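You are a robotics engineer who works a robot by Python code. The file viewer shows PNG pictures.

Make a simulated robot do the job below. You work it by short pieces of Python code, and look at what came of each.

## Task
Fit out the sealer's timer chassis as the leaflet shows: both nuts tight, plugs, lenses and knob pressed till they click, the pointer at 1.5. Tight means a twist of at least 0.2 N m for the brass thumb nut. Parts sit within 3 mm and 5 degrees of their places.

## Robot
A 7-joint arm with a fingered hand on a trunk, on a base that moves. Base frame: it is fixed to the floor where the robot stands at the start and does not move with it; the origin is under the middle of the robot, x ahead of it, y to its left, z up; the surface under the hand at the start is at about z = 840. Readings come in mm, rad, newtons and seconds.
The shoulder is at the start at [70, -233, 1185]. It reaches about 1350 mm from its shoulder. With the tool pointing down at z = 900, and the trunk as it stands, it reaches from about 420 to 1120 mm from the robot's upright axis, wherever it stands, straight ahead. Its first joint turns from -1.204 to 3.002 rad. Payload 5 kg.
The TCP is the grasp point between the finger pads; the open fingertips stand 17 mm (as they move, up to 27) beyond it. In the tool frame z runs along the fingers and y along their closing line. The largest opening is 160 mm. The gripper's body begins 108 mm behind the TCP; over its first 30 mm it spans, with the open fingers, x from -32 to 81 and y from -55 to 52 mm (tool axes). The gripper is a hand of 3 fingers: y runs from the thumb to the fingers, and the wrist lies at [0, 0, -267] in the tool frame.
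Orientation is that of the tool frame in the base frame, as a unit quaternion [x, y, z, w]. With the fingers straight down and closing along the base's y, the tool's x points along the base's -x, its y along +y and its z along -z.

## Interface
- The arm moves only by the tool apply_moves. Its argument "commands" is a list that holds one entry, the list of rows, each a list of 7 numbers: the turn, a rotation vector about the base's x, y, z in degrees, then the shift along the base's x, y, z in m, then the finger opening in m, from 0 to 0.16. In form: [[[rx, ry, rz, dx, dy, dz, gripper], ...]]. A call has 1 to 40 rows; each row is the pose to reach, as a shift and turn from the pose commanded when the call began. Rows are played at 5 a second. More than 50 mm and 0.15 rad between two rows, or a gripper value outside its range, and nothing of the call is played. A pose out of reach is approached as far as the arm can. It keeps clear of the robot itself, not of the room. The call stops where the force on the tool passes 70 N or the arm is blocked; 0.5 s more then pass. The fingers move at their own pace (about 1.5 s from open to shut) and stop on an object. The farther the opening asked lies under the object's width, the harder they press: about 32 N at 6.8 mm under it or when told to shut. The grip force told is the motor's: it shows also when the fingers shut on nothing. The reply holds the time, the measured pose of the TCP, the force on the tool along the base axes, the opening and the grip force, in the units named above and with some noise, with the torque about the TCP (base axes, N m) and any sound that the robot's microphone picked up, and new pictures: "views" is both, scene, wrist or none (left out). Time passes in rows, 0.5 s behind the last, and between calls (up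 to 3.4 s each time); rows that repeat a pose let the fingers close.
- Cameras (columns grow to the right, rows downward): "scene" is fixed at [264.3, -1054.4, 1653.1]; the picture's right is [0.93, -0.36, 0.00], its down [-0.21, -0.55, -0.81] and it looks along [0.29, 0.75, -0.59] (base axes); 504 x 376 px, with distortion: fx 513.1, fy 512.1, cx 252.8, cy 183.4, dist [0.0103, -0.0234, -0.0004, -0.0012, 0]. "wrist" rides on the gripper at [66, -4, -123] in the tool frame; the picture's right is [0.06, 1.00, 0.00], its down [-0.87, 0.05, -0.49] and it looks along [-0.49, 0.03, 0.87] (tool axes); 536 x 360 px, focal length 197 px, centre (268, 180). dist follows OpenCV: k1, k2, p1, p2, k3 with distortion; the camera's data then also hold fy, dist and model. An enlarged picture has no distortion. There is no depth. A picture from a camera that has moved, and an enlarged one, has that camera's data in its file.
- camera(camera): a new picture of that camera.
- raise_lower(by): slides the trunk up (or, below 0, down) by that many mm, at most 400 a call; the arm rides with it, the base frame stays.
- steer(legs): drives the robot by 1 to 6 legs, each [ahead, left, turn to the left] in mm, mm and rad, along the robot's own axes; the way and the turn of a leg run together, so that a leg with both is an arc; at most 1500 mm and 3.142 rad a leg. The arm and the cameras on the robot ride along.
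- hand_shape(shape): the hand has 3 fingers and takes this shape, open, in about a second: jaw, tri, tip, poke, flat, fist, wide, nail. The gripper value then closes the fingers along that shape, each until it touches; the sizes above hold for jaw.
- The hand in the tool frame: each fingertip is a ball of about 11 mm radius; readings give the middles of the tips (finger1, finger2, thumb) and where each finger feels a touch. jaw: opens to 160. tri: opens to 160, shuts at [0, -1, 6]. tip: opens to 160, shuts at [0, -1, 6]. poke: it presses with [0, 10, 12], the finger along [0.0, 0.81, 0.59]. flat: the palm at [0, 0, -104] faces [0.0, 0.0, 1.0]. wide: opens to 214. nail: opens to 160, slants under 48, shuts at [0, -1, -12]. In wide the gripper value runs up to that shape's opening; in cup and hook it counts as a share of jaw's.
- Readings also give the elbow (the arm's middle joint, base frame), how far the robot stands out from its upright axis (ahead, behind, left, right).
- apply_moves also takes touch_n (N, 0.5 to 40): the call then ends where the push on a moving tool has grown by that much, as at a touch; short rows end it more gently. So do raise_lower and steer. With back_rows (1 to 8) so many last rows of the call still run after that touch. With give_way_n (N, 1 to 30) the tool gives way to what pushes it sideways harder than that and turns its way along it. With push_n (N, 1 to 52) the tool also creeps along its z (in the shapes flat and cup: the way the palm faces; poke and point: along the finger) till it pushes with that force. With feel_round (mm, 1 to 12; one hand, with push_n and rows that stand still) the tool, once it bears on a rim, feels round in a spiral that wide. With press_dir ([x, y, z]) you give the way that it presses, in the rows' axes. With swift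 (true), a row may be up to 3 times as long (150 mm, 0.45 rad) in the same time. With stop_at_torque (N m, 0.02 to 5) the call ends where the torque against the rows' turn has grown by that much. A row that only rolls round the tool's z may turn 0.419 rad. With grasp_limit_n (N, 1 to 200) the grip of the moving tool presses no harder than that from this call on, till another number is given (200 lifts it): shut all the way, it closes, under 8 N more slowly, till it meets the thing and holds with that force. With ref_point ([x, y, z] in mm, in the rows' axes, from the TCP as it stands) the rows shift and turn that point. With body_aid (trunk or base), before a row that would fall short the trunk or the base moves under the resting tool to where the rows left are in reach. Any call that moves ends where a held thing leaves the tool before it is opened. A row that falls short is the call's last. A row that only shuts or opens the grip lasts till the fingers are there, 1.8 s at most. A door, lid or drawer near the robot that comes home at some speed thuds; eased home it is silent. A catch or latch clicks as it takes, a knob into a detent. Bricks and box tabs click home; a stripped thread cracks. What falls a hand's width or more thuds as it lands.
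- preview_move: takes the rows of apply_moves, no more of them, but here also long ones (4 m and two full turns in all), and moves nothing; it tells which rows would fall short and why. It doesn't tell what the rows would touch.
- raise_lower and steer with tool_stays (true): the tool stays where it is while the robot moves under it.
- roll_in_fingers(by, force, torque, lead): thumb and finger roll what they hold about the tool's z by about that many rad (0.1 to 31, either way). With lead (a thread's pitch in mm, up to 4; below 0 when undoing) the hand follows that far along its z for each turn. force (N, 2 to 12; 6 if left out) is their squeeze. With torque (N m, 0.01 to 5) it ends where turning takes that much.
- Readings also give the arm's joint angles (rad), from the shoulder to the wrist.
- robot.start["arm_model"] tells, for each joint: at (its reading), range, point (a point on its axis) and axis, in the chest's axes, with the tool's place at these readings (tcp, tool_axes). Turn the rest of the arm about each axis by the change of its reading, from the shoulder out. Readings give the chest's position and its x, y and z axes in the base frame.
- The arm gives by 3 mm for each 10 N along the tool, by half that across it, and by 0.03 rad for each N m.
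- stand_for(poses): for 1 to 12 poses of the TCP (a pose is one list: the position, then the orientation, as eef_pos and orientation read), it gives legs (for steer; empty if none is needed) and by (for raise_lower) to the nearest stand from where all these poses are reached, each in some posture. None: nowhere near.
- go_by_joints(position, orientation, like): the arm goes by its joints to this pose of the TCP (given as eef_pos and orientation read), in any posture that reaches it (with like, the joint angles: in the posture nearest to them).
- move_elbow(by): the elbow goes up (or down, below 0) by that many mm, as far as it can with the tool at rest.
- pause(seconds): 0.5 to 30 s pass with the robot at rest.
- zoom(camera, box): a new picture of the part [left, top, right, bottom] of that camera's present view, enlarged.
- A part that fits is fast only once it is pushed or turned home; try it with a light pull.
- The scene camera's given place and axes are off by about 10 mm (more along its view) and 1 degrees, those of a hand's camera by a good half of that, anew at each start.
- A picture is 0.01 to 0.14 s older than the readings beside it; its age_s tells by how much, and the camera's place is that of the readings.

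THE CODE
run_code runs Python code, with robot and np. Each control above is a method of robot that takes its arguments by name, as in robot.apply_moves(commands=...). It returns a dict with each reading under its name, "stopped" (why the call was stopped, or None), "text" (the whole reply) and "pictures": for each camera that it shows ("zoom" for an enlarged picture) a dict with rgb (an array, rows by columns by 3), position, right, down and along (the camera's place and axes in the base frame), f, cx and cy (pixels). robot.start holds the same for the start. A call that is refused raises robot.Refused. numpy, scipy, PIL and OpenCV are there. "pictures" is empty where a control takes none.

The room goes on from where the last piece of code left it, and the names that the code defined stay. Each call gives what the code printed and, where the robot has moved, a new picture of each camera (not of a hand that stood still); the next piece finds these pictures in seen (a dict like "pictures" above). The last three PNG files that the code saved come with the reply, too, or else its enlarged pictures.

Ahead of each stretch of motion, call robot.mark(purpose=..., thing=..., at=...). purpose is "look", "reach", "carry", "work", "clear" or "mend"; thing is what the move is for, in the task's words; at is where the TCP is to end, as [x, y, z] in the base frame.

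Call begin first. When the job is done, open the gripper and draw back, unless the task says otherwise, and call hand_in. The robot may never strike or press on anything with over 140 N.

Request:
begin()

```text
The code runs in /workdir/runs/start0.
clock: 0.0
eef_pos: [692.9, -54.4, 1128.9]
orientation: [0.0, 1.0, 0.001, 0.0]
contact_force: [0.2, 0.5, 0.5]
torque: [0.0, 0.0, 0.02]
grip_width: 159.8
grip_force: 0.0
shape: jaw
fingertips: [[15.1, 90.3, 7.4], [-14.5, 89.6, 7.5], [-0.7, -92.2, 4.7]]
joint angles: [2.227, 0.44, -1.82, 1.841, -1.461, 0.574, 1.358]
elbow: [493.2, -441.2, 1496.3]
trunk travel left (down, up): [-575.0, 365.0]
robot x, y, heading: [-3.8, -4.2, 0.001]
stands out: [751.0, 280.0, 280.0, 527.0]
chest position: [5.1, -4.5, 1185.7]
chest axes: [[1.0, 0.0, -0.0044], [0.0, 1.0, 0.0029], [0.0044, -0.0029, 1.0]]
at 0 s; pictures: scene, wrist
```

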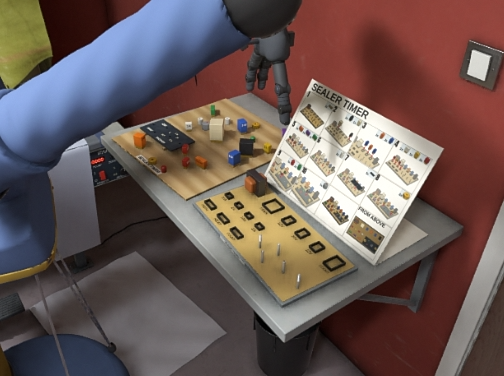

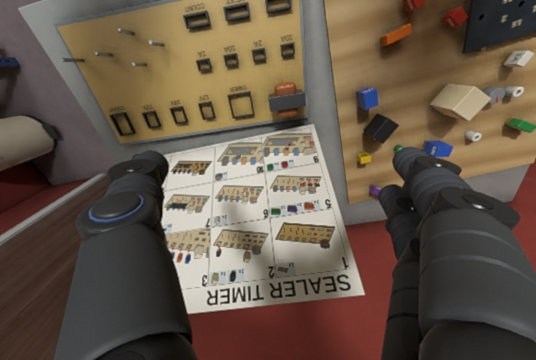

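```python
print(robot.start.keys())
for k,v in robot.start.items():
    if k not in('pictures',): print(k, v)
for k,v in robot.start['pictures'].items():
    print(k,{a:b for a,b in v.items() if a!='rgb'})
r=robot.zoom(camera='scene',box=[260,70,450,270])
print({a:b for a,b in r['pictures']['zoom'].items() if a!='rgb'}, r['pictures']['zoom']['rgb'].shape)
r=robot.zoom(camera='scene',box=[100,85,300,205])
r=robot.zoom(camera='scene',box=[190,160,370,310])
```

```text
dict_keys(['stopped', 'text', 'clock', 'eef_pos', 'orientation', 'contact_force', 'torque', 'grip_width', 'grip_force', 'shape', 'fingertips', 'joint angles', 'elbow', 'trunk travel left (down, up)', 'robot x, y, heading', 'stands out', 'chest position', 'chest axes', 'pictures', 'arm_model'])
stopped None
text clock: 0.0
eef_pos: [692.9, -54.4, 1128.9]
orientation: [0.0, 1.0, 0.001, 0.0]
contact_force: [0.2, 0.5, 0.5]
torque: [0.0, 0.0, 0.02]
grip_width: 159.8
grip_force: 0.0
shape: jaw
fingertips: [[15.1, 90.3, 7.4], [-14.5, 89.6, 7.5], [-0.7, -92.2, 4.7]]
joint angles: [2.227, 0.44, -1.82, 1.841, -1.461, 0.574, 1.358]
elbow: [493.2, -441.2, 1496.3]
trunk travel left (down, up): [-575.0, 365.0]
robot x, y, heading: [-3.8, -4.2, 0.001]
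stands out: [751.0, 280.0, 280.0, 527.0]
chest position: [5.1, -4.5, 1185.7]
chest axes: [[1.0, 0.0, -0.0044], [0.0, 1.0, 0.0029], [0.0044, -0.0029, 1.0]]
clock 0.0
eef_pos [692.9, -54.4, 1128.9]
orientation [0.0, 1.0, 0.001, 0.0]
contact_force [0.2, 0.5, 0.5]
torque [0.0, 0.0, 0.02]
grip_width 159.8
grip_force 0.0
shape jaw
fingertips [[15.1, 90.3, 7.4], [-14.5, 89.6, 7.5], [-0.7, -92.2, 4.7]]
joint angles [2.227, 0.44, -1.82, 1.841, -1.461, 0.574, 1.358]
elbow [493.2, -441.2, 1496.3]
trunk travel left (down, up) [-575.0, 365.0]
robot x, y, heading [-3.8, -4.2, 0.001]
stands out [751.0, 280.0, 280.0, 527.0]
chest position [5.1, -4.5, 1185.7]
chest axes [[1.0, 0.0, -0.0044], [0.0, 1.0, 0.0029], [0.0044, -0.0029, 1.0]]
arm_model {'at': [2.22652, 0.44035, -1.8202, 1.84062, -1.46102, 0.57439, 1.35717], 'range': [[-1.15192, 2.96706], [-0.40143, 2.56563], [-2.56563, 2.56563], [0.03491, 2.51327], [-1.46608, 1.46608], [-2.00713, 2.00713], [-3.00197, 3.00197]], 'point': [[64.8, -141.9, 1.2], [64.8, -229.8, 1.5], [185.2, -301.4, 95.1], [484.1, -435.2, 315.8], [629.4, -35.4, 296.5], [680.0, -46.6, 217.8], [680.5, -46.9, 162.8]], 'axis': [[0.0, -1.0, 0.0029], [0.6131, -0.0023, -0.79], [0.7146, -0.4246, 0.5559], [-0.5111, 0.2257, 0.8294], [0.8161, -0.1756, 0.5506], [0.2123, 0.9772, -0.003], [0.0079, -0.0048, -1.0]], 'slides': [False, False, False, False, False, False, False], 'tcp': [682.1, -47.9, -48.9], 'tool_axes': [[-1.0, 0.0003, -0.0079], [0.0004, 1.0, -0.0048], [0.0079, -0.0048, -1.0]]}
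scene {'position': array([  264.3, -1054.4,  1653.1]), 'right': array([ 0.9331, -0.3596,  0.    ]), 'down': array([-0.2114, -0.5487, -0.8088]), 'along': array([ 0.2908,  0.7548, -0.588 ]), 'f': 513.1, 'cx': 252.8, 'cy': 183.4, 'fy': 512.1, 'dist': array([ 0.0103, -0.0234, -0.0004, -0.0012,  0.    ]), 'model': 'radial', 'age_s': 0.119}
wrist {'position': array([ 626.3,  -57.6, 1252.5]), 'right': array([-6.140e-02,  9.981e-01,  9.000e-04]), 'down': array([0.8696, 0.053 , 0.491 ]), 'along': array([ 0.49  ,  0.031 , -0.8711]), 'f': 197.2, 'cx': 268.0, 'cy': 180.0, 'age_s': 0.116}
{'position': array([  264.3, -1054.4,  1653.1]), 'right': array([ 0.9331, -0.3596,  0.    ]), 'down': array([-0.2114, -0.5487, -0.8088]), 'along': array([ 0.2908,  0.7548, -0.588 ]), 'f': 963.7, 'cx': 59.9, 'cy': 213.2, 'age_s': 0.119} (376, 504, 3)
at 0 s; pictures: 002_zoom.png, 003_zoom.png, 004_zoom.png
```

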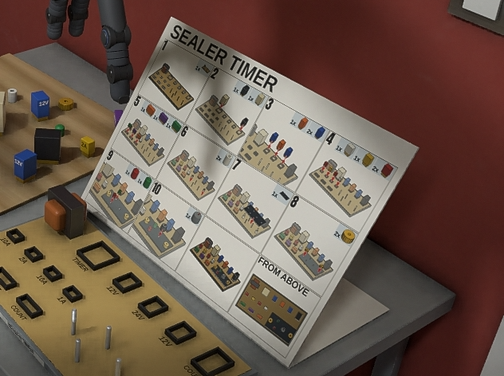

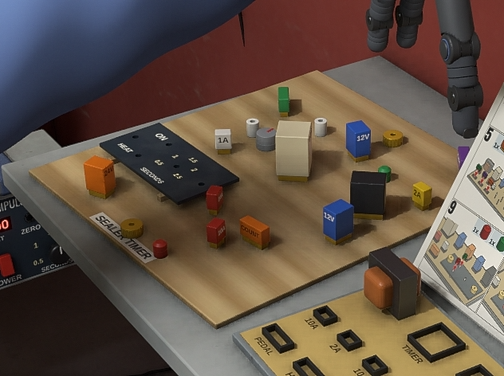

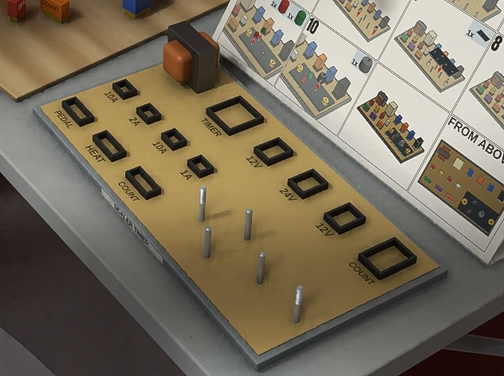

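```python
from PIL import Image
import cv2, os
def Z(cam,box):
    return robot.zoom(camera=cam,box=box)['pictures']['zoom']
def save(name,arrs,cols=2,scale=1):
    h=max(a.shape[0] for a in arrs); w=max(a.shape[1] for a in arrs)
    rows=(len(arrs)+cols-1)//cols
    im=np.zeros((rows*h,cols*w,3),np.uint8)
    for i,a in enumerate(arrs):
        im[(i//cols)*h:(i//cols)*h+a.shape[0],(i%cols)*w:(i%cols)*w+a.shape[1]]=a
    if scale!=1: im=cv2.resize(im,None,fx=scale,fy=scale,interpolation=cv2.INTER_CUBIC)
    Image.fromarray(im).save(name)
# mosaic of the leaflet at 6x
def proj(p,P):
    P=np.asarray(P,float)-p['position']
    z=P@p['along']
    return np.stack([p['cx']+p['f']*(P@p['right'])/z, p['cy']+p['f']*(P@p['down'])/z],-1)
def mosaic(cam,box,k=6,W=504,H=376):
    l,t,r,b=box
    bw,bh=W/k,H/k
    out=None; base=None
    y=t
    tiles=[]
    while y<b:
        x=l
        while x<r:
            tiles.append(Z(cam,[x,y,x+bw,y+bh]))
            x+=bw-2
        y+=bh-2
    f=tiles[0]['f']; cx0=tiles[0]['cx']; cy0=tiles[0]['cy']
    Wd=int((r-l)*k)+10;Hd=int((b-t)*k)+10
    out=np.zeros((Hd,Wd,3),np.uint8)
    for T in tiles:
        s=f/T['f']
        M=np.array([[s,0,cx0-s*T['cx']],[0,s,cy0-s*T['cy']]])
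        w=cv2.warpAffine(T['rgb'],M,(Wd,Hd),flags=cv2.INTER_CUBIC)
        m=cv2.warpAffine(np.ones(T['rgb'].shape[:2],np.uint8)*255,M,(Wd,Hd),flags=cv2.INTER_NEAREST)
        m=cv2.erode(m,np.ones((5,5),np.uint8))>0
        out[m]=w[m]
    p=dict(tiles[0]); p['rgb']=out
    return p
L=mosaic('scene',[262,72,450,268])
Image.fromarray(L['rgb']).save('leaf.png')
print(L['rgb'].shape,L['f'],L['cx'],L['cy'])
```

```text
Traceback (most recent call last):
  File "code2", line 42, in <module>
    L=mosaic('scene',[262,72,450,268])
  File "code2", line 27, in mosaic
    tiles.append(Z(cam,[x,y,x+bw,y+bh]))
                 ~^^^^^^^^^^^^^^^^^^^^^
  File "code2", line 4, in Z
    return robot.zoom(camera=cam,box=box)['pictures']['zoom']
           ~~~~~~~~~~^^^^^^^^^^^^^^^^^^^^
Refused: 510.0 is not a number from 0 to 504
at 0 s; pictures: 005_zoom.png, 006_zoom.png
```

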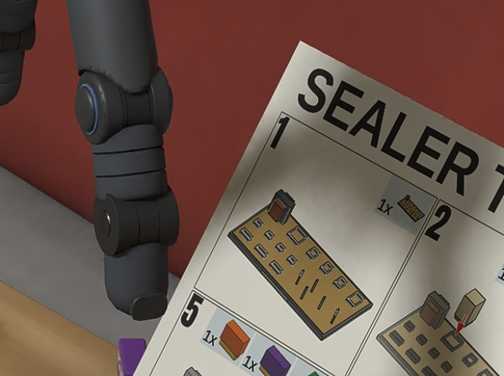

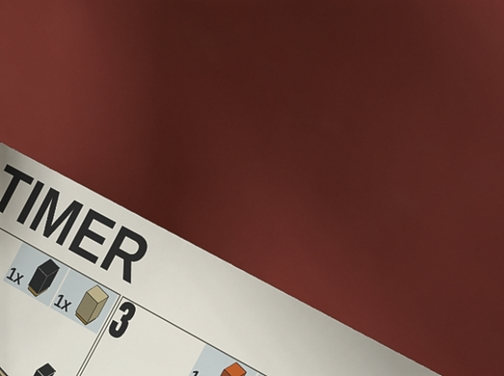

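```python
def mosaic(cam,box,k=6):
    W,H=(504,376) if cam=='scene' else (536,360)
    l,t,r,b=box
    bw,bh=int(W/k),int(H/k)
    tiles=[]
    y=t
    while True:
        x=l
        while True:
            xx=min(x,W-bw); yy=min(y,H-bh)
            tiles.append(Z(cam,[xx,yy,xx+bw,yy+bh]))
            if x+bw>=r: break
            x+=bw-3
        if y+bh>=b: break
        y+=bh-3
    f=tiles[0]['f']; cx0=tiles[0]['cx']; cy0=tiles[0]['cy']
    kk=f/(513.1 if cam=='scene' else 197.2)
    Wd=int((r-l)*kk);Hd=int((b-t)*kk)
    out=np.zeros((Hd,Wd,3),np.uint8)
    for T in tiles:
        s=f/T['f']
        M=np.array([[s,0,cx0-s*T['cx']],[0,s,cy0-s*T['cy']]])
        w=cv2.warpAffine(T['rgb'],M,(Wd,Hd),flags=cv2.INTER_CUBIC,borderMode=cv2.BORDER_REPLICATE)
        m=cv2.warpAffine(np.ones(T['rgb'].shape[:2],np.uint8)*255,M,(Wd,Hd),flags=cv2.INTER_NEAREST)>0
        out[m]=w[m]
    p=dict(tiles[0]); p['rgb']=out
    return p
L=mosaic('scene',[262,72,450,268])
Image.fromarray(L['rgb']).save('leaf.png')
print(L['rgb'].shape,L['f'],L['cx'],L['cy'])
```

```text
(1175, 1127, 3) 3077.7 -55.4 671.1
at 0 s; pictures: leaf.png
```

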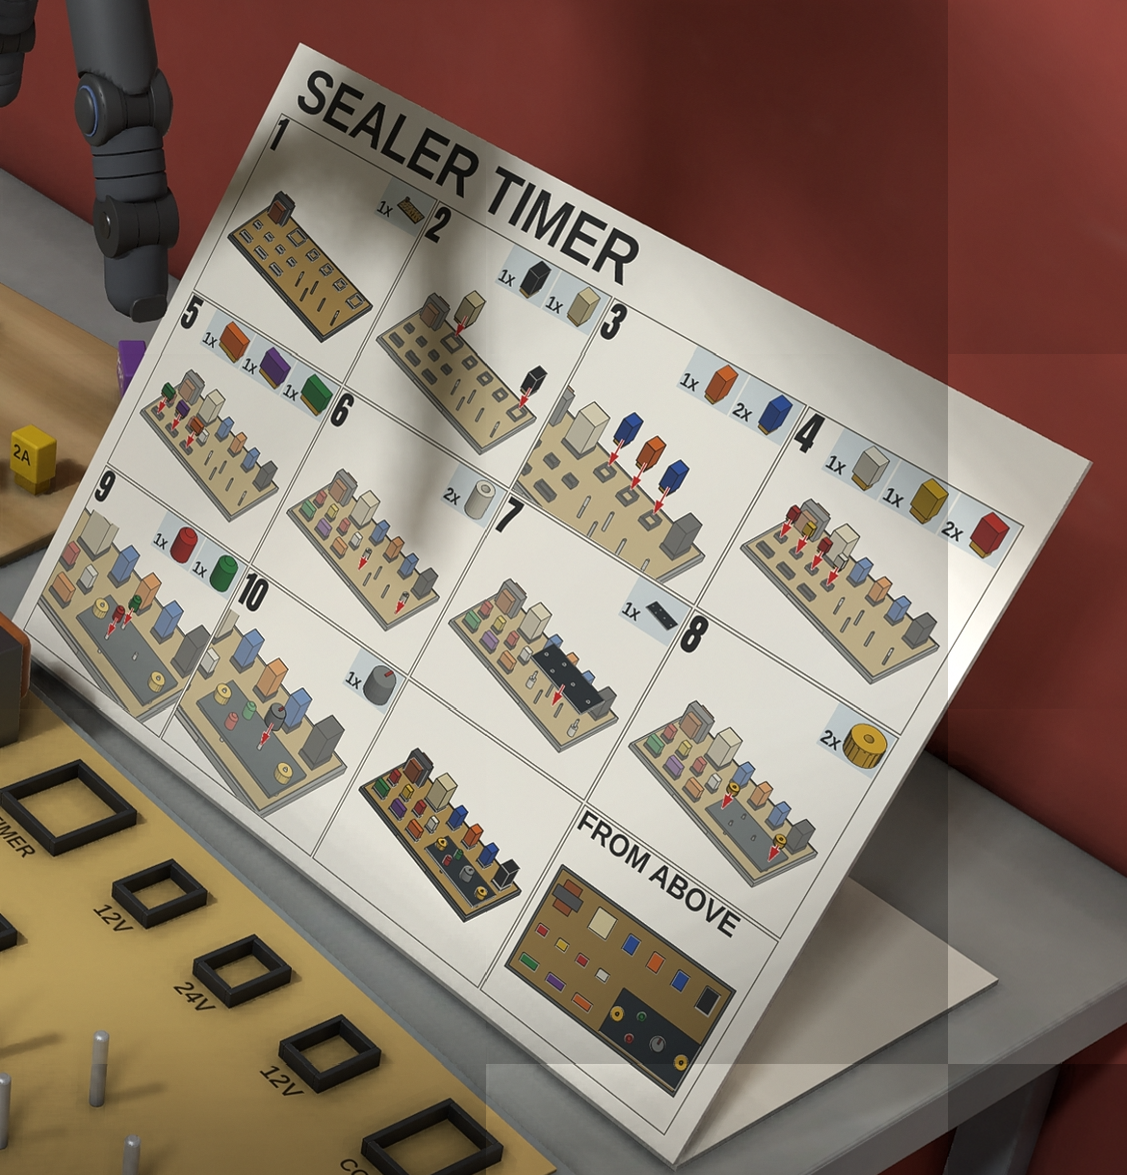

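```python
src=np.float32([[300,42],[1092,460],[677,1164],[8,633]])
dst=np.float32([[0,0],[1800,0],[1800,1400],[0,1400]])
Hm=cv2.getPerspectiveTransform(src,dst)
Image.fromarray(cv2.warpPerspective(L['rgb'],Hm,(1800,1400),flags=cv2.INTER_CUBIC)).save('leaf_r.png')
ST=mosaic('scene',[100,92,300,205]); Image.fromarray(ST['rgb']).save('tray.png')
SC=mosaic('scene',[190,163,365,310]); Image.fromarray(SC['rgb']).save('chas.png')
for p in (ST,SC): print(p['f'],p['cx'],p['cy'],p['rgb'].shape)
```

```text
3086.7 917.3 551.7 (679, 1203, 3)
3077.7 376.5 124.1 (881, 1049, 3)
at 0 s; pictures: leaf_r.png, tray.png, chas.png
```

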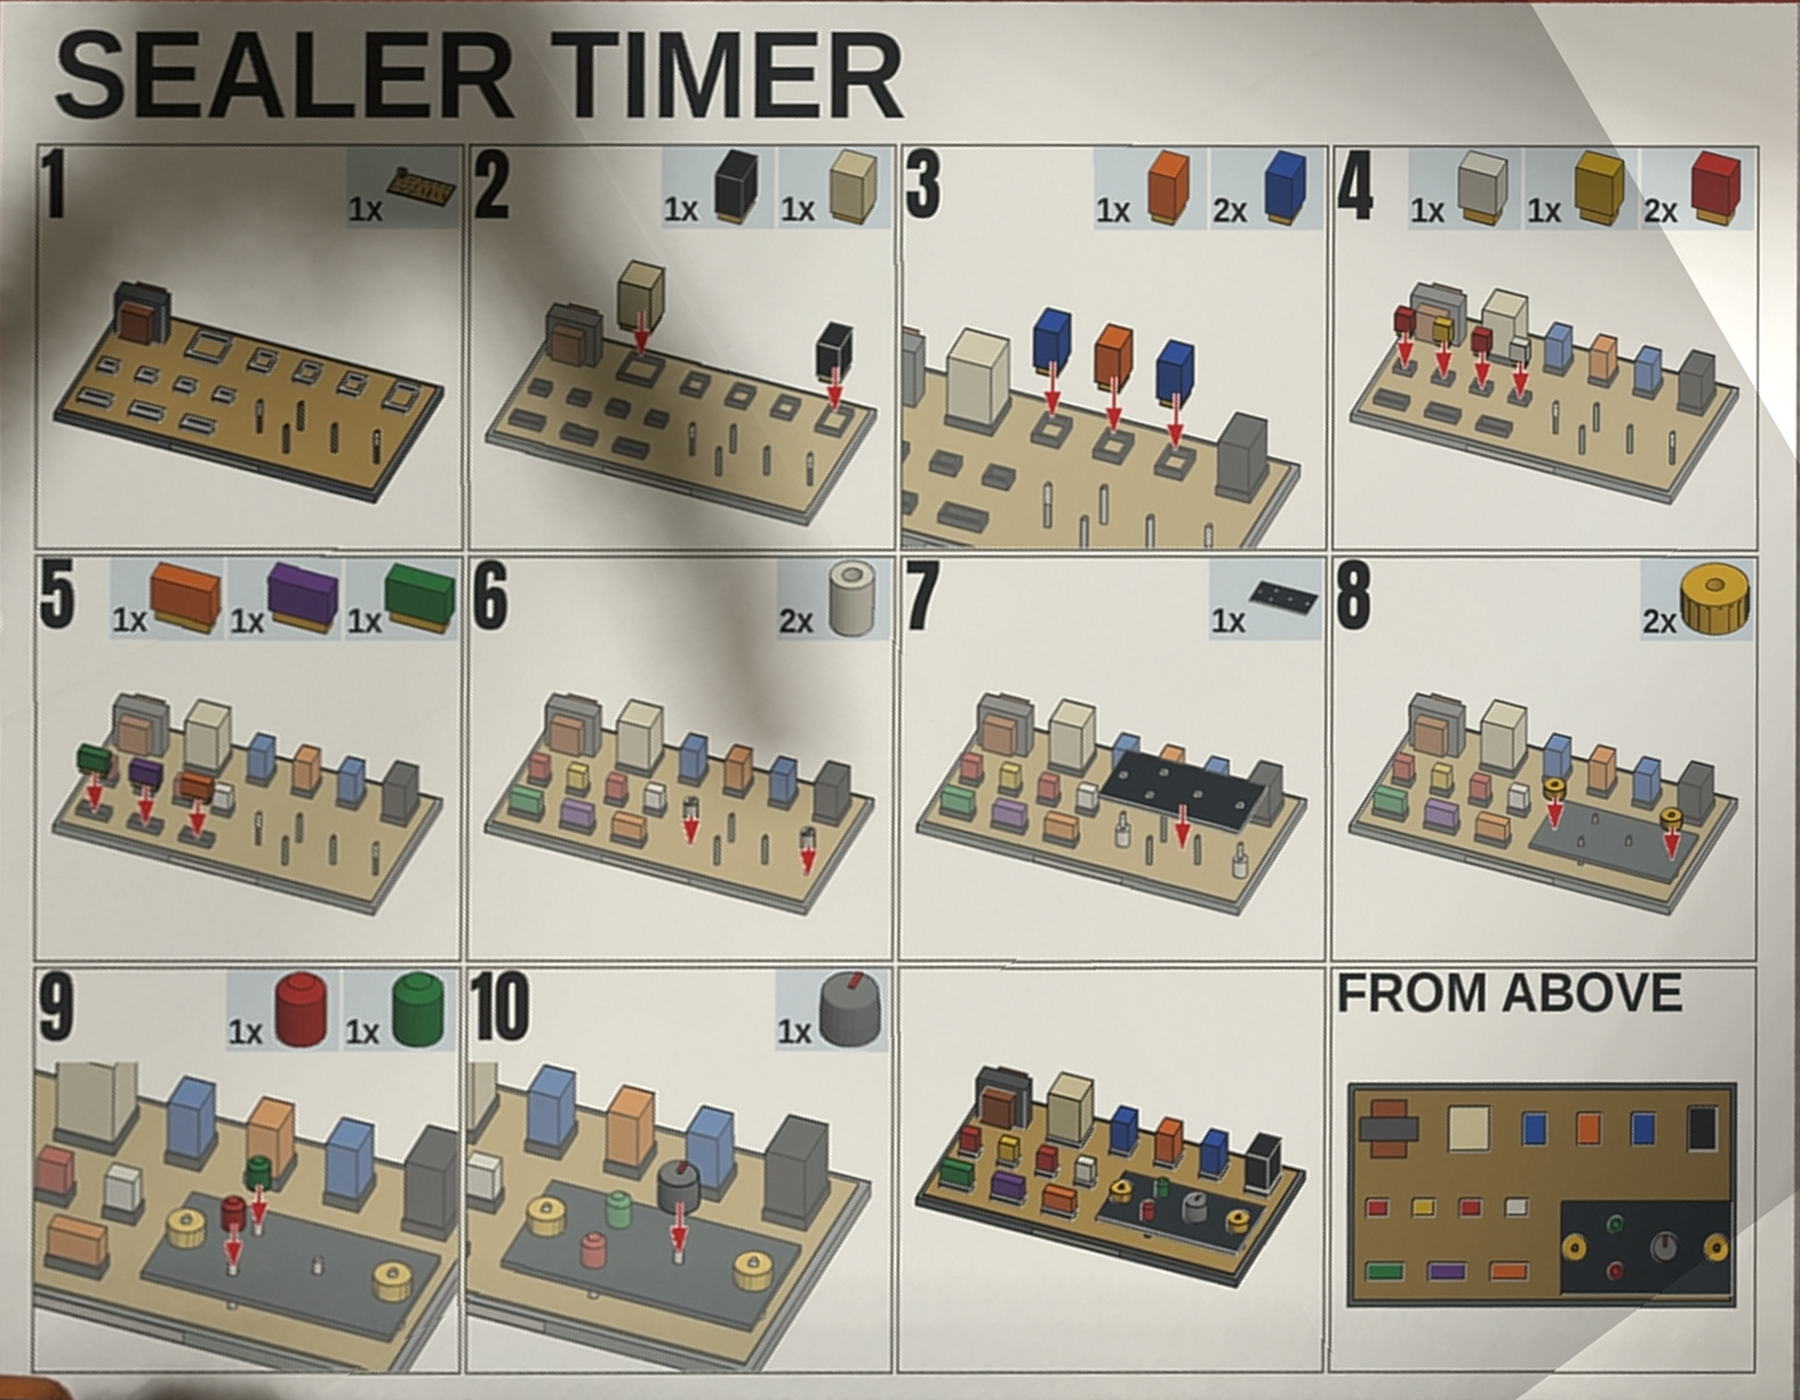

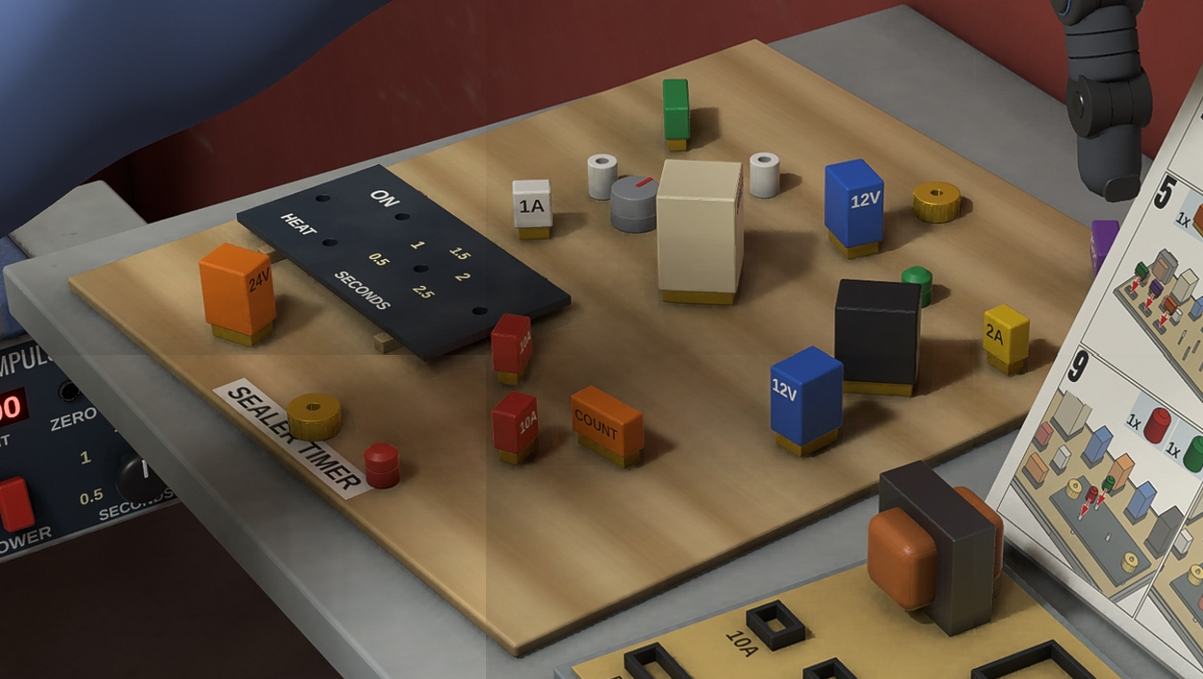

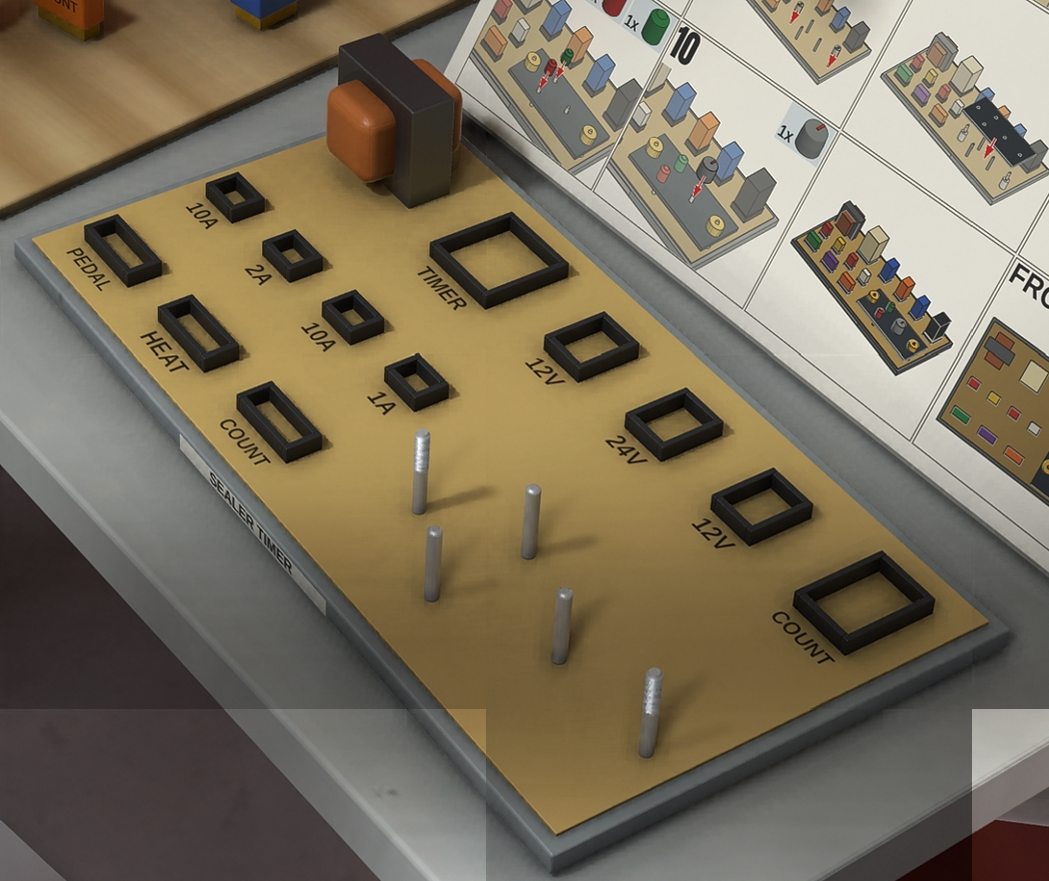

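```python
WT=mosaic('wrist',[325,0,536,215]); Image.fromarray(WT['rgb']).save('wtray.png')
WC=mosaic('wrist',[45,0,320,155]); Image.fromarray(WC['rgb']).save('wchas.png')
for p in (WT,WC): print(p['f'],p['cx'],p['cy'],p['rgb'].shape,p['position'],p['right'],p['down'],p['along'])
```

```text
1183.2 -341.0 1080.0 (1290, 1266, 3) [ 626.3  -57.6 1252.5] [-6.140e-02  9.981e-01  9.000e-04] [0.8696 0.053  0.491 ] [ 0.49    0.031  -0.8711]
1183.2 1339.0 1080.0 (930, 1650, 3) [ 626.3  -57.6 1252.5] [-6.140e-02  9.981e-01  9.000e-04] [0.8696 0.053  0.491 ] [ 0.49    0.031  -0.8711]
at 0 s; pictures: wtray.png, wchas.png
```

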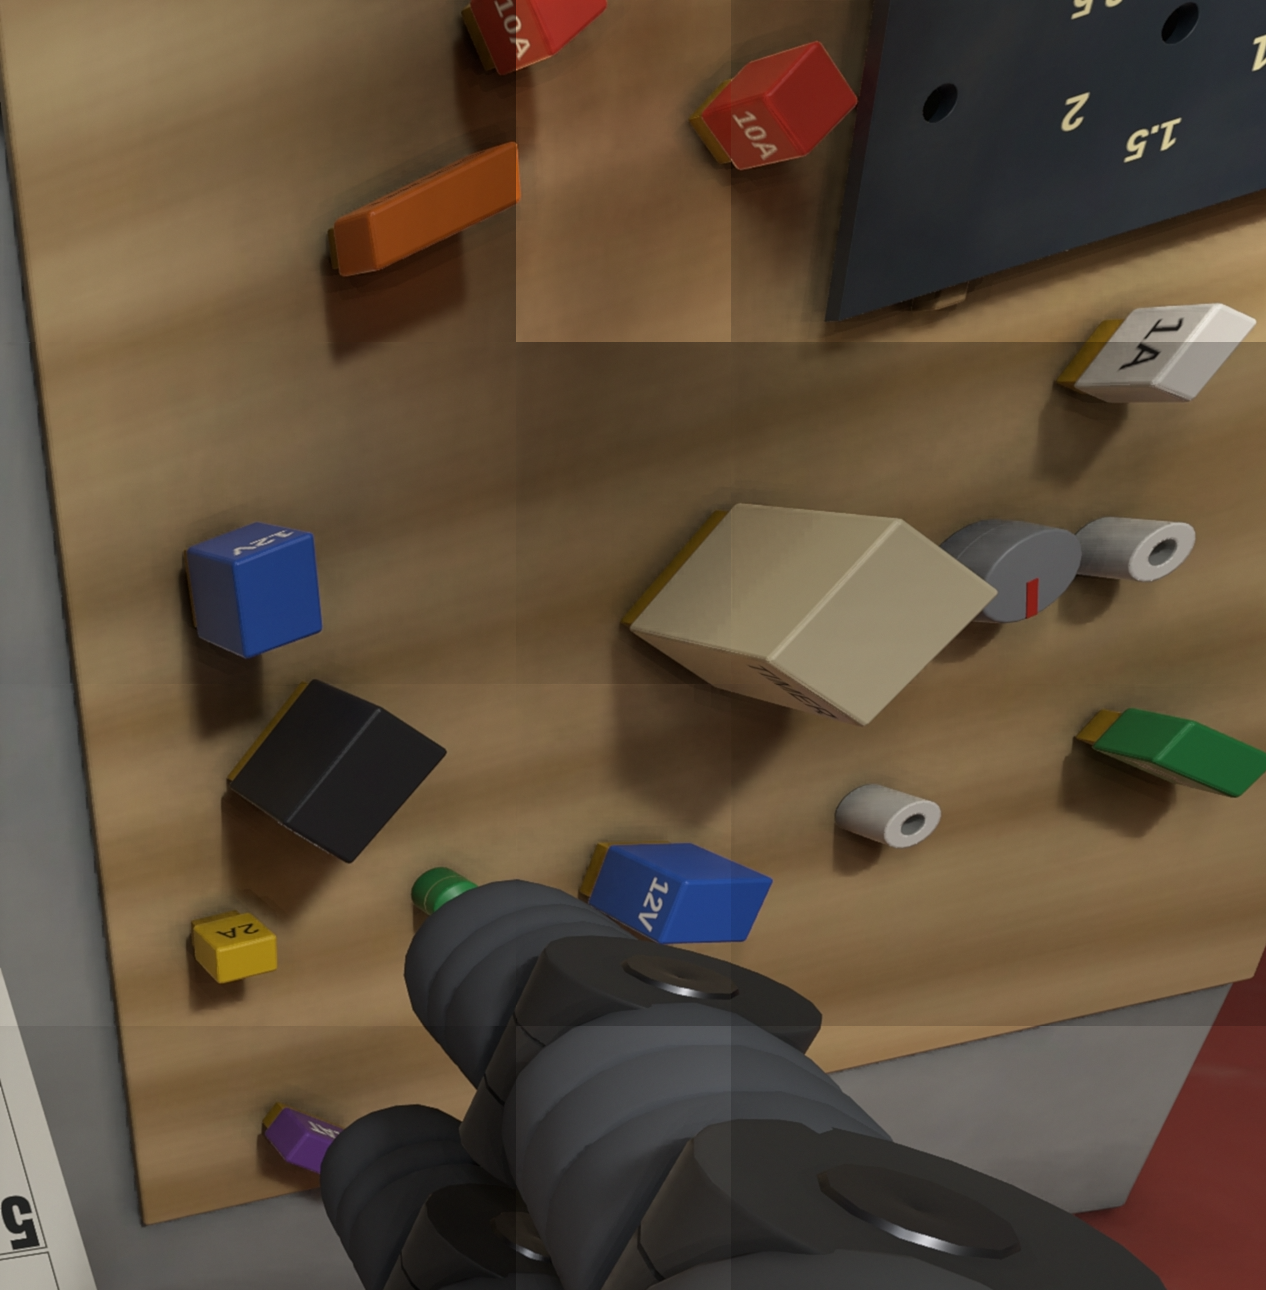

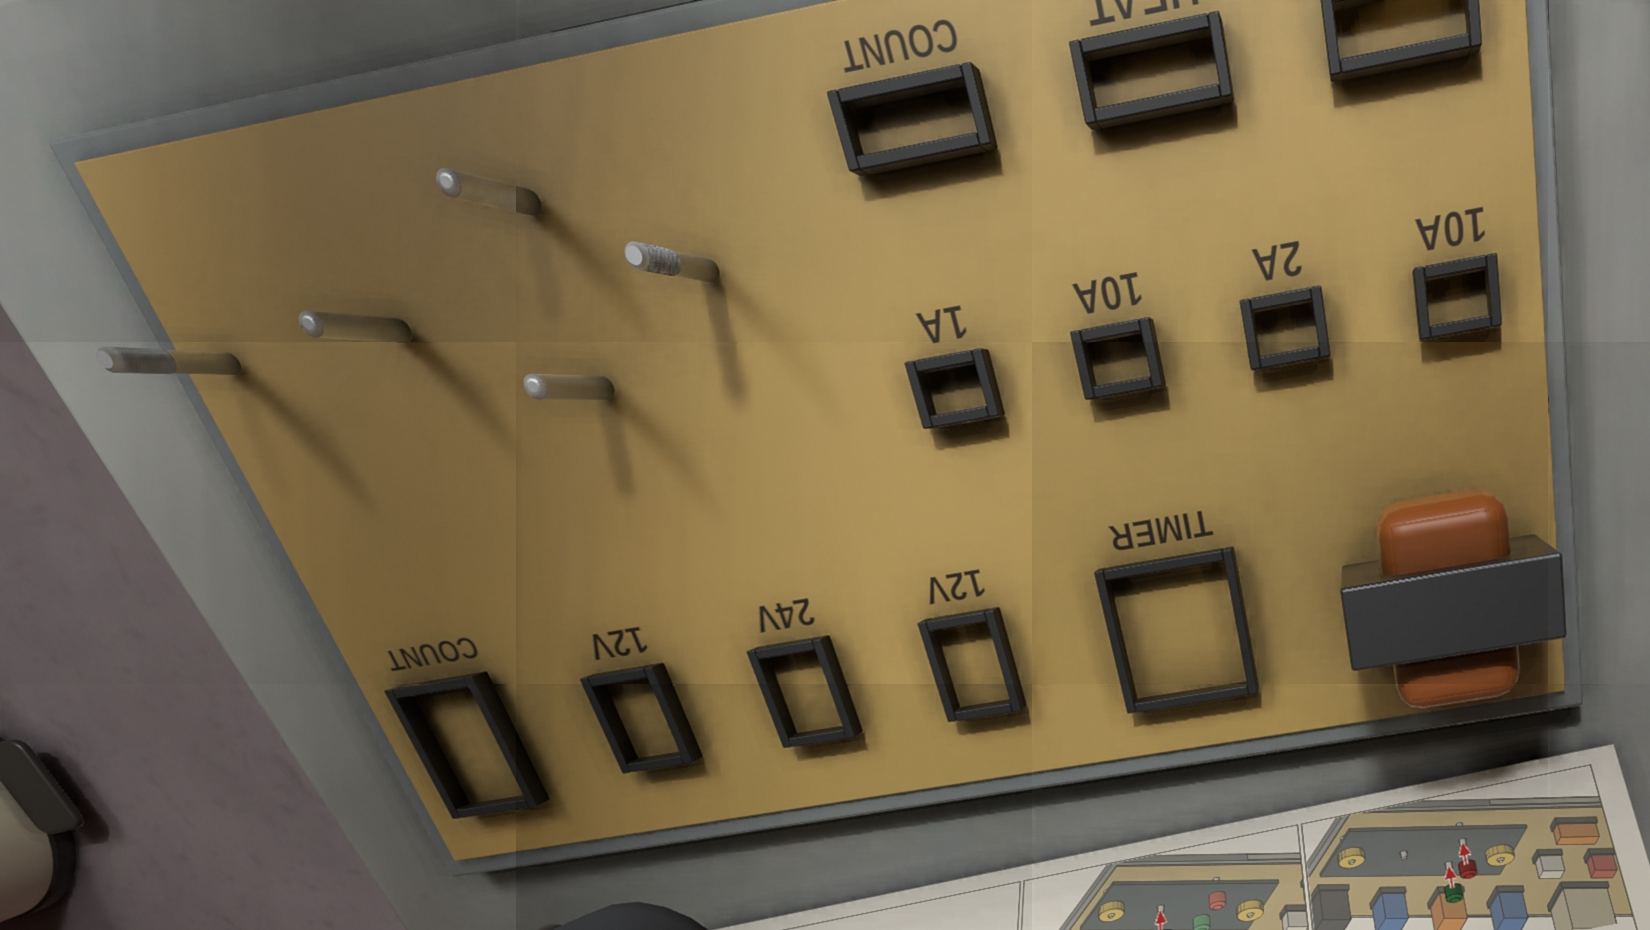

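```python
from scipy.spatial.transform import Rotation as Rot
from scipy.optimize import least_squares
np.set_printoptions(precision=2,suppress=True,linewidth=160)
def ray(p,uv):
    d=p['along']+p['right']*(uv[0]-p['cx'])/p['f']+p['down']*(uv[1]-p['cy'])/p['f']
    return np.array(p['position'],float),d/np.linalg.norm(d)
def tri(obs):
    A=np.zeros((3,3));b=np.zeros(3)
    R=[ray(p,uv) for p,uv in obs]
    for o,d in R:
        M=np.eye(3)-np.outer(d,d);A+=M;b+=M@o
    X=np.linalg.solve(A,b)
    return X,[np.linalg.norm(np.cross(X-o,d)) for o,d in R]
def onz(p,uv,z):
    o,d=ray(p,uv); return o+d*(z-o[2])/d[2]
C={'brd FR':((557,833),(75,162)),'brd BR':((988,622),(456,860)),
'studL top':((422,432),(633,256)),'studR top':((654,671),(106,360)),'pinR top':((434,529),(446,181)),'pinG top':((533,487),(534,385)),'pinK top':((565,591),(309,323)),
'T FL':((430,250),(1234,547)),'T FR':((487,293),(1095,571)),'T BR':((569,256),(1128,712)),'T BL':((512,212),(1258,693)),
'C FL':((794,596),(487,673)),'C FR':((845,638),(386,690)),'C BR':((935,593),(455,818)),'C BL':((882,551),(535,805)),
'f1 FL':((206,181),(1497,253)),'f1 BR':((264,197),(1421,341)),
'p3 FL':((237,393),(973,63)),'p3 BR':((322,432),(851,170))}
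for k,(a,b) in C.items():
    X,e=tri([(SC,a),(WC,b)]);print(k,X,np.array(e))
T={'tray BR':None,'spacer1':((602,160),(1162,550)),'spacer2':((764,158),(913,824)),'plate hole R':((480,311),(940,102)),'plate hole K':((421,268),(1180,22)),
'plate corner':((571,297),(838,320)),'timer a':((657,196),(898,519)),'timer b':((735,199),(772,659)),'timer c':((742,163),(866,724)),'timer d':((666,160),(997,593))}
for k,v in T.items():
    if v: X,e=tri([(ST,v[0]),(WT,v[1])]);print(k,X,np.array(e))
```

```text
brd FR [ 582.35 -413.9   835.57] [4.62 4.62]
brd BR [ 781.02 -371.2   829.7 ] [9. 9.]
studL top [ 598.37 -244.69  872.63] [3.4 3.4]
studR top [ 628.87 -390.48  875.39] [5.72 5.72]
pinR top [ 584.61 -291.53  868.56] [3.54 3.54]
pinG top [ 629.2  -281.82  866.82] [4.28 4.28]
pinK top [ 617.73 -337.91  868.65] [4.64 4.64]
T FL [664.12 -88.53 826.55] [2.73 2.73]
T FR [ 672.72 -132.95  834.16] [3.38 3.38]
T BR [ 715.85 -123.03  835.11] [4.42 4.42]
T BL [708.24 -78.93 828.91] [4.24 4.24]
C FL [ 714.23 -338.57  834.32] [6.55 6.55]
C FR [ 719.58 -369.45  840.26] [7.51 7.51]
C BR [ 762.62 -359.81  839.82] [7.83 7.83]
C BL [ 756.39 -331.45  838.06] [8.17 8.17]
f1 FL [583.52 -13.96 832.96] [0.82 0.82]
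f1 BR [605.27 -33.43 831.8 ] [0.57 0.57]
p3 FL [ 549.34 -160.74  838.84] [0.74 0.74]
p3 BR [ 573.84 -196.23  839.73] [1.85 1.85]
spacer1 [641.56 436.69 820.68] [9.6 9.6]
spacer2 [742.13 445.87 792.66] [5.41 5.41]
plate hole R [535.03 288.51 829.46] [8.27 8.27]
plate hole K [516.23 337.39 833.52] [9.41 9.41]
plate corner [585.07 296.63 821.  ] [7.58 7.58]
timer a [636.55 304.54 865.69] [7.29 7.29]
timer b [677.48 297.81 857.4 ] [5.85 5.85]
timer c [696.68 345.7  850.49] [6.25 6.25]
timer d [655.12 351.55 859.65] [8.09 8.09]
at 0 s; pictures: none, as the robot has not moved
```

```python
def camR(p): 
    M=np.stack([p['right'],p['down'],p['along']],1).astype(float)
    U,_,Vt=np.linalg.svd(M); return U@Vt
def corr(p,c):
    R=camR(p); R2=R@Rot.from_rotvec(c[:3]).as_matrix()
    q=dict(p); q['position']=np.array(p['position'],float)+R@c[3:6]
    q['right'],q['down'],q['along']=R2[:,0],R2[:,1],R2[:,2]
    return q
pts={}
for k,(a,b) in C.items(): pts[k]=[(SC,'s',a),(WC,'w',b)]
for k,v in T.items():
    if v: pts[k]=[(ST,'s',v[0]),(WT,'w',v[1])]
names=list(pts)
groups={'sock':[k for k in names if k[:2] in('T ','C ','f1','p3')],'brd':['brd FR','brd BR'],'stud':['studL top','studR top'],'pin':['pinR top','pinG top','pinK top'],'sp':['spacer1','spacer2'],'pl':['plate hole R','plate hole K'],'tm':['timer a','timer b','timer c','timer d']}
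X0=np.array([tri([(p,uv) for p,_,uv in pts[k]])[0] for k in names])
def res(x):
    cs,cw=x[:6],x[6:12];X=x[12:].reshape(-1,3);r=[]
    for i,k in enumerate(names):
        for p,t,uv in pts[k]:
            r+=list((proj(corr(p,cs if t=='s' else cw),X[i])-uv)/2)
    for g in groups.values():
        z=np.array([X[names.index(k),2] for k in g]); r+=list((z-z.mean())/0.3)
    r+=list(cs[:3]/0.012)+list(cs[3:]/8)+list(cw[:3]/0.007)+list(cw[3:]/4)
    return np.array(r)
s=least_squares(res,np.r_[np.zeros(12),X0.ravel()],loss='soft_l1',x_scale='jac')
cs,cw=s.x[:6],s.x[6:12]
print(np.degrees(cs[:3]),cs[3:],np.degrees(cw[:3]),cw[3:],s.cost)
for k,X in zip(names,s.x[12:].reshape(-1,3)): print(k,X)
Lc=corr(L,cs)
print('leaf bottom',onz(Lc,(677,1164),820),onz(Lc,(8,633),820))
```

```text
[ 0.65  0.27 -1.54] [-1.3  -8.59 -1.55] [-0.39 -0.42 -0.18] [-0.65 -0.65  1.32] 22.292148176536905
brd FR [ 591.27 -404.56  853.83]
brd BR [ 784.4  -362.47  853.76]
studL top [ 605.45 -238.26  894.19]
studR top [ 636.26 -380.49  894.17]
pinR top [ 592.47 -283.83  888.54]
pinG top [ 635.51 -274.26  888.51]
pinK top [ 624.93 -328.98  888.51]
T FL [666.27 -90.6  862.33]
T FR [ 675.63 -132.25  862.48]
T BR [ 717.   -123.2   862.51]
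T BL [708.26 -81.98 862.39]
C FL [ 718.24 -328.61  862.2 ]
C FR [ 724.6  -360.52  862.45]
C BR [ 766.35 -351.38  862.51]
C BL [ 759.71 -323.31  862.38]
f1 FL [589.09 -20.41 862.47]
f1 BR [610.23 -38.97 862.43]
p3 FL [ 557.55 -158.4   862.41]
p3 BR [ 581.41 -192.41  862.48]
spacer1 [637.38 381.65 869.31]
spacer2 [721.37 357.25 869.31]
plate hole R [540.26 261.73 862.1 ]
plate hole K [521.73 311.77 862.12]
plate corner [587.18 262.92 860.73]
timer a [633.29 260.7  911.29]
timer b [668.96 246.52 911.29]
timer c [684.18 281.76 911.28]
timer d [648.85 296.97 911.26]
leaf bottom [ 851.67 -347.05  820.  ] [736.77  72.9  820.  ]
at 0 s; pictures: none, as the robot has not moved
```

```python
robot.mark(purpose='reach',thing='TIMER plug',at=[659,271,900])
r=robot.hand_shape(shape='tip')
print(r['text'])
```

```text
clock: 0.9
eef_pos: [692.6, -53.9, 1128.7]
orientation: [0.0, 1.0, 0.001, -0.001]
contact_force: [-0.6, -0.1, -0.8]
torque: [0.0, -0.01, 0.0]
grip_width: 159.8
grip_force: 0.1
shape: tip
fingertips: [[15.1, 90.3, 7.4], [-14.5, 89.6, 7.5], [-0.7, -92.2, 4.7]]
joint angles: [2.225, 0.44, -1.819, 1.841, -1.461, 0.574, 1.358]
elbow: [493.2, -441.2, 1496.3]
trunk travel left (down, up): [-575.0, 365.0]
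robot x, y, heading: [-3.8, -4.2, 0.001]
stands out: [751.0, 280.0, 280.0, 527.0]
chest position: [5.1, -4.5, 1185.7]
chest axes: [[1.0, 0.0, -0.0044], [0.0, 1.0, 0.0029], [0.0044, -0.0029, 1.0]]
at 1 s; pictures: scene, wrist
```

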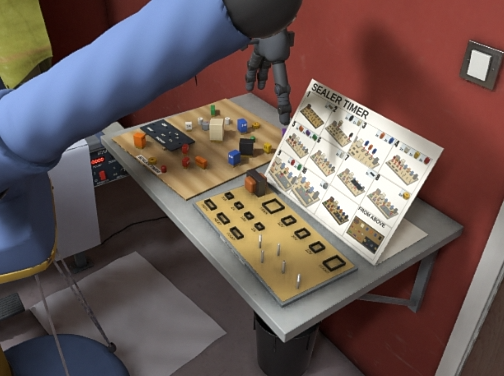

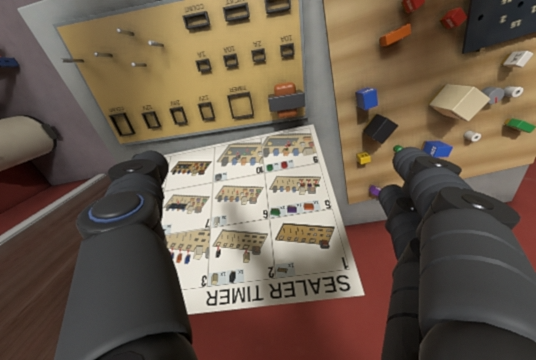

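```python
R0=np.diag([-1.,1,-1])
def Rz(d): return Rot.from_euler('z',d,degrees=True).as_matrix()
def Rt(psi): return Rz(psi)@R0
S={'r':r,'g':160.}
def meas(r=None):
    r=r or S['r']; return np.array(r['eef_pos'],float),Rot.from_quat(r['orientation']).as_matrix()
def yaw_of(R): 
    return np.degrees(np.arctan2(-R[1,0],-R[0,0]))
S['p']=np.array([692.75,-54.15,1128.8]); S['R']=Rt(0)
def plan(wps,vmax=42.,wmax=7.8,ease=True,blend=0):
    """wps: list of (pos, psi or R, grip mm); returns absolute samples along a rounded path"""
    P=[S['p']];Rs=[S['R']];G=[S['g']]
    for p,o,g in wps:
        P.append(np.array(p,float)); Rs.append(Rs[-1] if o is None else (Rt(o) if np.isscalar(o) else o)); G.append(G[-1] if g is None else g)
    dp=[];dr=[];dg=[]
    for i in range(len(P)-1):
        rv=Rot.from_matrix(Rs[i+1]@Rs[i].T).as_rotvec()
        c=max(np.linalg.norm(P[i+1]-P[i])/vmax,np.degrees(np.linalg.norm(rv))/wmax,1e-3)
        n=max(2,int(c*20))
        base=Rot.from_matrix(Rs[i]@S['R'].T).as_rotvec() if i==0 else dr[-1]
        if i==0: dp.append(P[0]);dr.append(np.zeros(3));dg.append(G[0])
        end=Rot.from_matrix(Rs[i+1]@S['R'].T).as_rotvec()
        for t in np.linspace(0,1,n+1)[1:]:
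            dp.append(P[i]+(P[i+1]-P[i])*t); dr.append(base+(end-base)*t); dg.append(G[i]+(G[i+1]-G[i])*t)
    A=np.c_[np.array(dp),np.array(dr),np.array(dg)]
    if blend and len(wps)>1:
        k=int(blend*20); B=A.copy()
        for i in range(len(A)):
            kk=min(k,i,len(A)-1-i); B[i]=A[i-kk:i+kk+1].mean(0)
        A=B
    d=np.maximum(np.linalg.norm(np.diff(A[:,:3],axis=0),axis=1)/vmax,np.degrees(np.linalg.norm(np.diff(A[:,3:6],axis=0),axis=1))/wmax)+1e-9
    s=np.r_[0,np.cumsum(d)];Lc=s[-1]
    if ease and Lc>1.0:
        n=int(np.ceil(Lc+1.0)); w=np.ones(n); w[0]=0.55; w[-1]=0.45
    else:
        n=max(1,int(np.ceil(Lc))); w=np.ones(n)
    t=np.cumsum(w)/w.sum()*Lc
    return np.stack([np.interp(t,s,A[:,j]) for j in range(7)],1)
def rows_of(A):
    return [[*map(float,np.degrees(a[3:6])),*map(float,(a[:3]-S['p'])/1000),float(np.clip(a[6]/1000,0,0.16))] for a in A]
LOG=[]
def brief(r):
    p,R=meas(r)
    print('t',r['clock'],'p',p,'yaw %.2f'%yaw_of(R),'tilt',np.degrees(R[:2,2]),'F',r['contact_force'],'T',r['torque'],'w',r['grip_width'],'gf',r['grip_force'],'stop',r['stopped'])
    known=('clock','eef_pos','orientation','contact_force','torque','grip_width','grip_force','shape','joint angles','elbow','trunk travel','robot x','stands out','chest')
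    for l in r['text'].split('\n'):
        if not l.startswith(known): print('   ',l)
def play(A,quiet=False,**kw):
    r=robot.apply_moves(commands=[rows_of(A)],**kw)
    S['r']=r;LOG.append(r);S['g']=A[-1][6]
    Rn=Rot.from_rotvec(A[-1][3:6]).as_matrix()@S['R']
    if r['stopped'] or 'push_n' in kw or 'give_way_n' in kw:
        S['p'],Rm=meas(r); S['R']=Rn if not r['stopped'] or np.linalg.norm(A[-1][3:6])<1e-6 else Rm
    else:
        S['p']=A[-1][:3].copy();S['R']=Rn
    if not quiet: brief(r)
    return r
def go(wps,vmax=42.,wmax=7.8,ease=True,blend=0,hold=0,**kw):
    A=plan(wps,vmax,wmax,ease,blend)
    if hold: A=np.r_[A,np.repeat(A[-1:],hold,0)]
    return play(A,**kw)
def prev(wps):
    r=robot.preview_move(commands=[rows_of(plan(wps))]);print(r['text'])
prev([([659,271,990],68,70)])
prev([([692,-107,960],102,70)])
prev([([742,-341,900],102,70)])
prev([([742,-341,900],12,70)])
prev([([760,450,870],120,70)])
prev([([760,450,870],-20,70)])
prev([([440,250,870],-20,70)])
prev([([440,250,870],120,70)])
```

```text
every row is in reach
fingertips at the last pose, as now bent (base frame): [[568.0, 292.0, 984.0], [579.0, 319.0, 984.0], [742.0, 237.0, 986.0]]
every row is in reach
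fingertips at the last pose, as now bent (base frame): [[605.0, -140.0, 954.0], [599.0, -110.0, 954.0], [780.0, -87.0, 956.0]]
every row is in reach
fingertips at the last pose, as now bent (base frame): [[655.0, -374.0, 894.0], [649.0, -344.0, 894.0], [830.0, -321.0, 896.0]]
every row is in reach
fingertips at the last pose, as now bent (base frame): [[707.0, -255.0, 894.0], [736.0, -249.0, 894.0], [759.0, -430.0, 896.0]]
would fall short: row 16, 17 (row 16: joint 2, 5 at its end (1 is at the shoulder); short by 26.0 mm and 0.087 rad; no clear posture reaches the last pose from here; it does with the base 71.0 mm ahead and 71.0 to the left; it does with the tool turned by [0.122, -0.227, 0.0] rad about the base axes; with body_aid the robot looks for a place from which the rows are in reach)
fingertips at the last pose, as now bent (base frame): [[688.0, 393.0, 864.0], [673.0, 419.0, 864.0], [838.0, 497.0, 866.0]]
would fall short: row 14, 15 (row 14: joint 2, 5 at its end (1 is at the shoulder); short by 26.0 mm and 0.017 rad; no clear posture reaches the last pose from here; it does with the base 71.0 mm ahead and 71.0 to the left; it does with the tool turned by [0.244, 0.105, 0.0] rad about the base axes; with body_aid the robot looks for a place from which the rows are in reach)
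fingertips at the last pose, as now bent (base frame): [[775.0, 541.0, 864.0], [803.0, 530.0, 864.0], [727.0, 364.0, 866.0]]
every row is in reach
fingertips at the last pose, as now bent (base frame): [[455.0, 341.0, 864.0], [483.0, 330.0, 864.0], [407.0, 164.0, 866.0]]
every row is in reach
fingertips at the last pose, as now bent (base frame): [[368.0, 193.0, 864.0], [353.0, 219.0, 864.0], [518.0, 297.0, 866.0]]
at 1 s; pictures: scene, wrist
```

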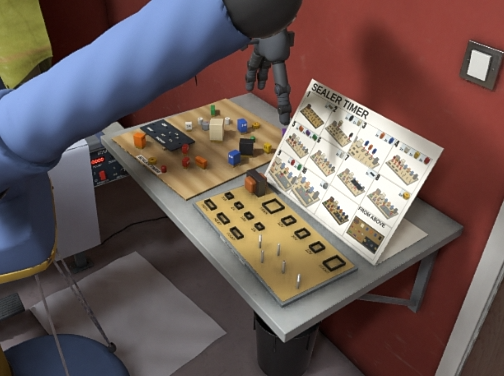

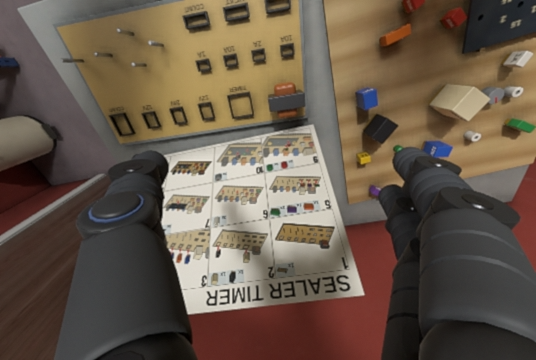

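```python
STc=corr(ST,cs);WTc=corr(WT,cw);SCc=corr(SC,cs);WCc=corr(WC,cw)
base={'green':(677,146),'1A':(535,235),'spacer1':(602,190),'spacer2':(764,188),'knob':(636,218),'timer':(701,285),'12Va':(855,243),'nutA':(937,209),'lensG':(917,298),'black':(877,384),'2A':(1006,367),'12Vb':(806,440),'count':(607,450),'10Aa':(511,378),'10Ab':(515,455),'24V':(240,333),'nutB':(314,426),'lensR':(381,477),'plate':(400,275)}
P0={k:onz(STc,uv,848) for k,uv in base.items()}
P0['purple']=onz(WTc,(285,1125),848)
for k,v in P0.items(): print(k,v)
print('tray corners',[onz(STc,uv,848) for uv in((68,280),(757,40),(520,645))],onz(WTc,(143,1225),848))
print('transformer',tri([(SCc,(413,112)),(WCc,(1342,590))]),tri([(SCc,(452,98)),(WCc,(1353,668))]))
# leaflet plane from both cameras
W0=corr(robot.start['pictures']['wrist'],cw)
print('leaf top left',tri([(Lc,(300,42)),(W0,(364,294))]),'bottom left',tri([(Lc,(8,633)),(WCc,(1613,745))]))
def q_of(psi): return list(map(float,Rot.from_matrix(Rt(psi)).as_quat()))
poses=[[*map(float,P0[k][:2]),z,*q_of(a)] for k in('green','spacer2','nutA','purple','24V') for z,a in((860,45),(960,90))]+[[742,-341,880,*q_of(102)],[636,-380,880,*q_of(12)]]
print(robot.stand_for(poses=poses)['text'])
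```

```text
green [691.32 423.73 848.  ]
1A [591.26 351.14 848.  ]
spacer1 [638.12 387.72 848.  ]
spacer2 [722.33 362.99 848.  ]
knob [647.   352.38 848.  ]
timer [659.24 274.43 848.  ]
12Va [749.43 291.03 848.  ]
nutA [803.82 312.16 848.  ]
lensG [760.85 227.58 848.  ]
black [713.26 156.13 848.  ]
2A [779.64 150.99 848.  ]
12Vb [663.98 119.57 848.  ]
count [571.48 140.99 848.  ]
10Aa [544.22 217.42 848.  ]
10Ab [529.11 150.47 848.  ]
24V [426.46 300.47 848.  ]
nutB [444.44 204.84 848.  ]
lensR [465.3  151.99 848.  ]
plate [514.67 332.09 848.  ]
purple [861.5  203.71 848.  ]
tray corners [array([352.8 , 379.33, 848.  ]), array([774.65, 536.57, 848.  ]), array([494.17,   5.12, 848.  ])] [913.98 160.31 848.  ]
transformer (array([670.41, -57.13, 906.45]), [np.float64(0.19077319574338467), np.float64(0.190773195743267)]) (array([690.26, -52.75, 906.51]), [np.float64(0.4263955731271793), np.float64(0.42639557312744686)])
leaf top left (array([ 864.47,   75.17, 1107.08]), [np.float64(0.2505706765857862), np.float64(0.25057067658589766)]) bottom left (array([721.64,  37.51, 846.51]), [np.float64(0.23069277009094638), np.float64(0.23069277009104205)])
legs: [[75.0, 0.0, 0.0]]
by: 0.0
at 1 s; pictures: scene, wrist
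```

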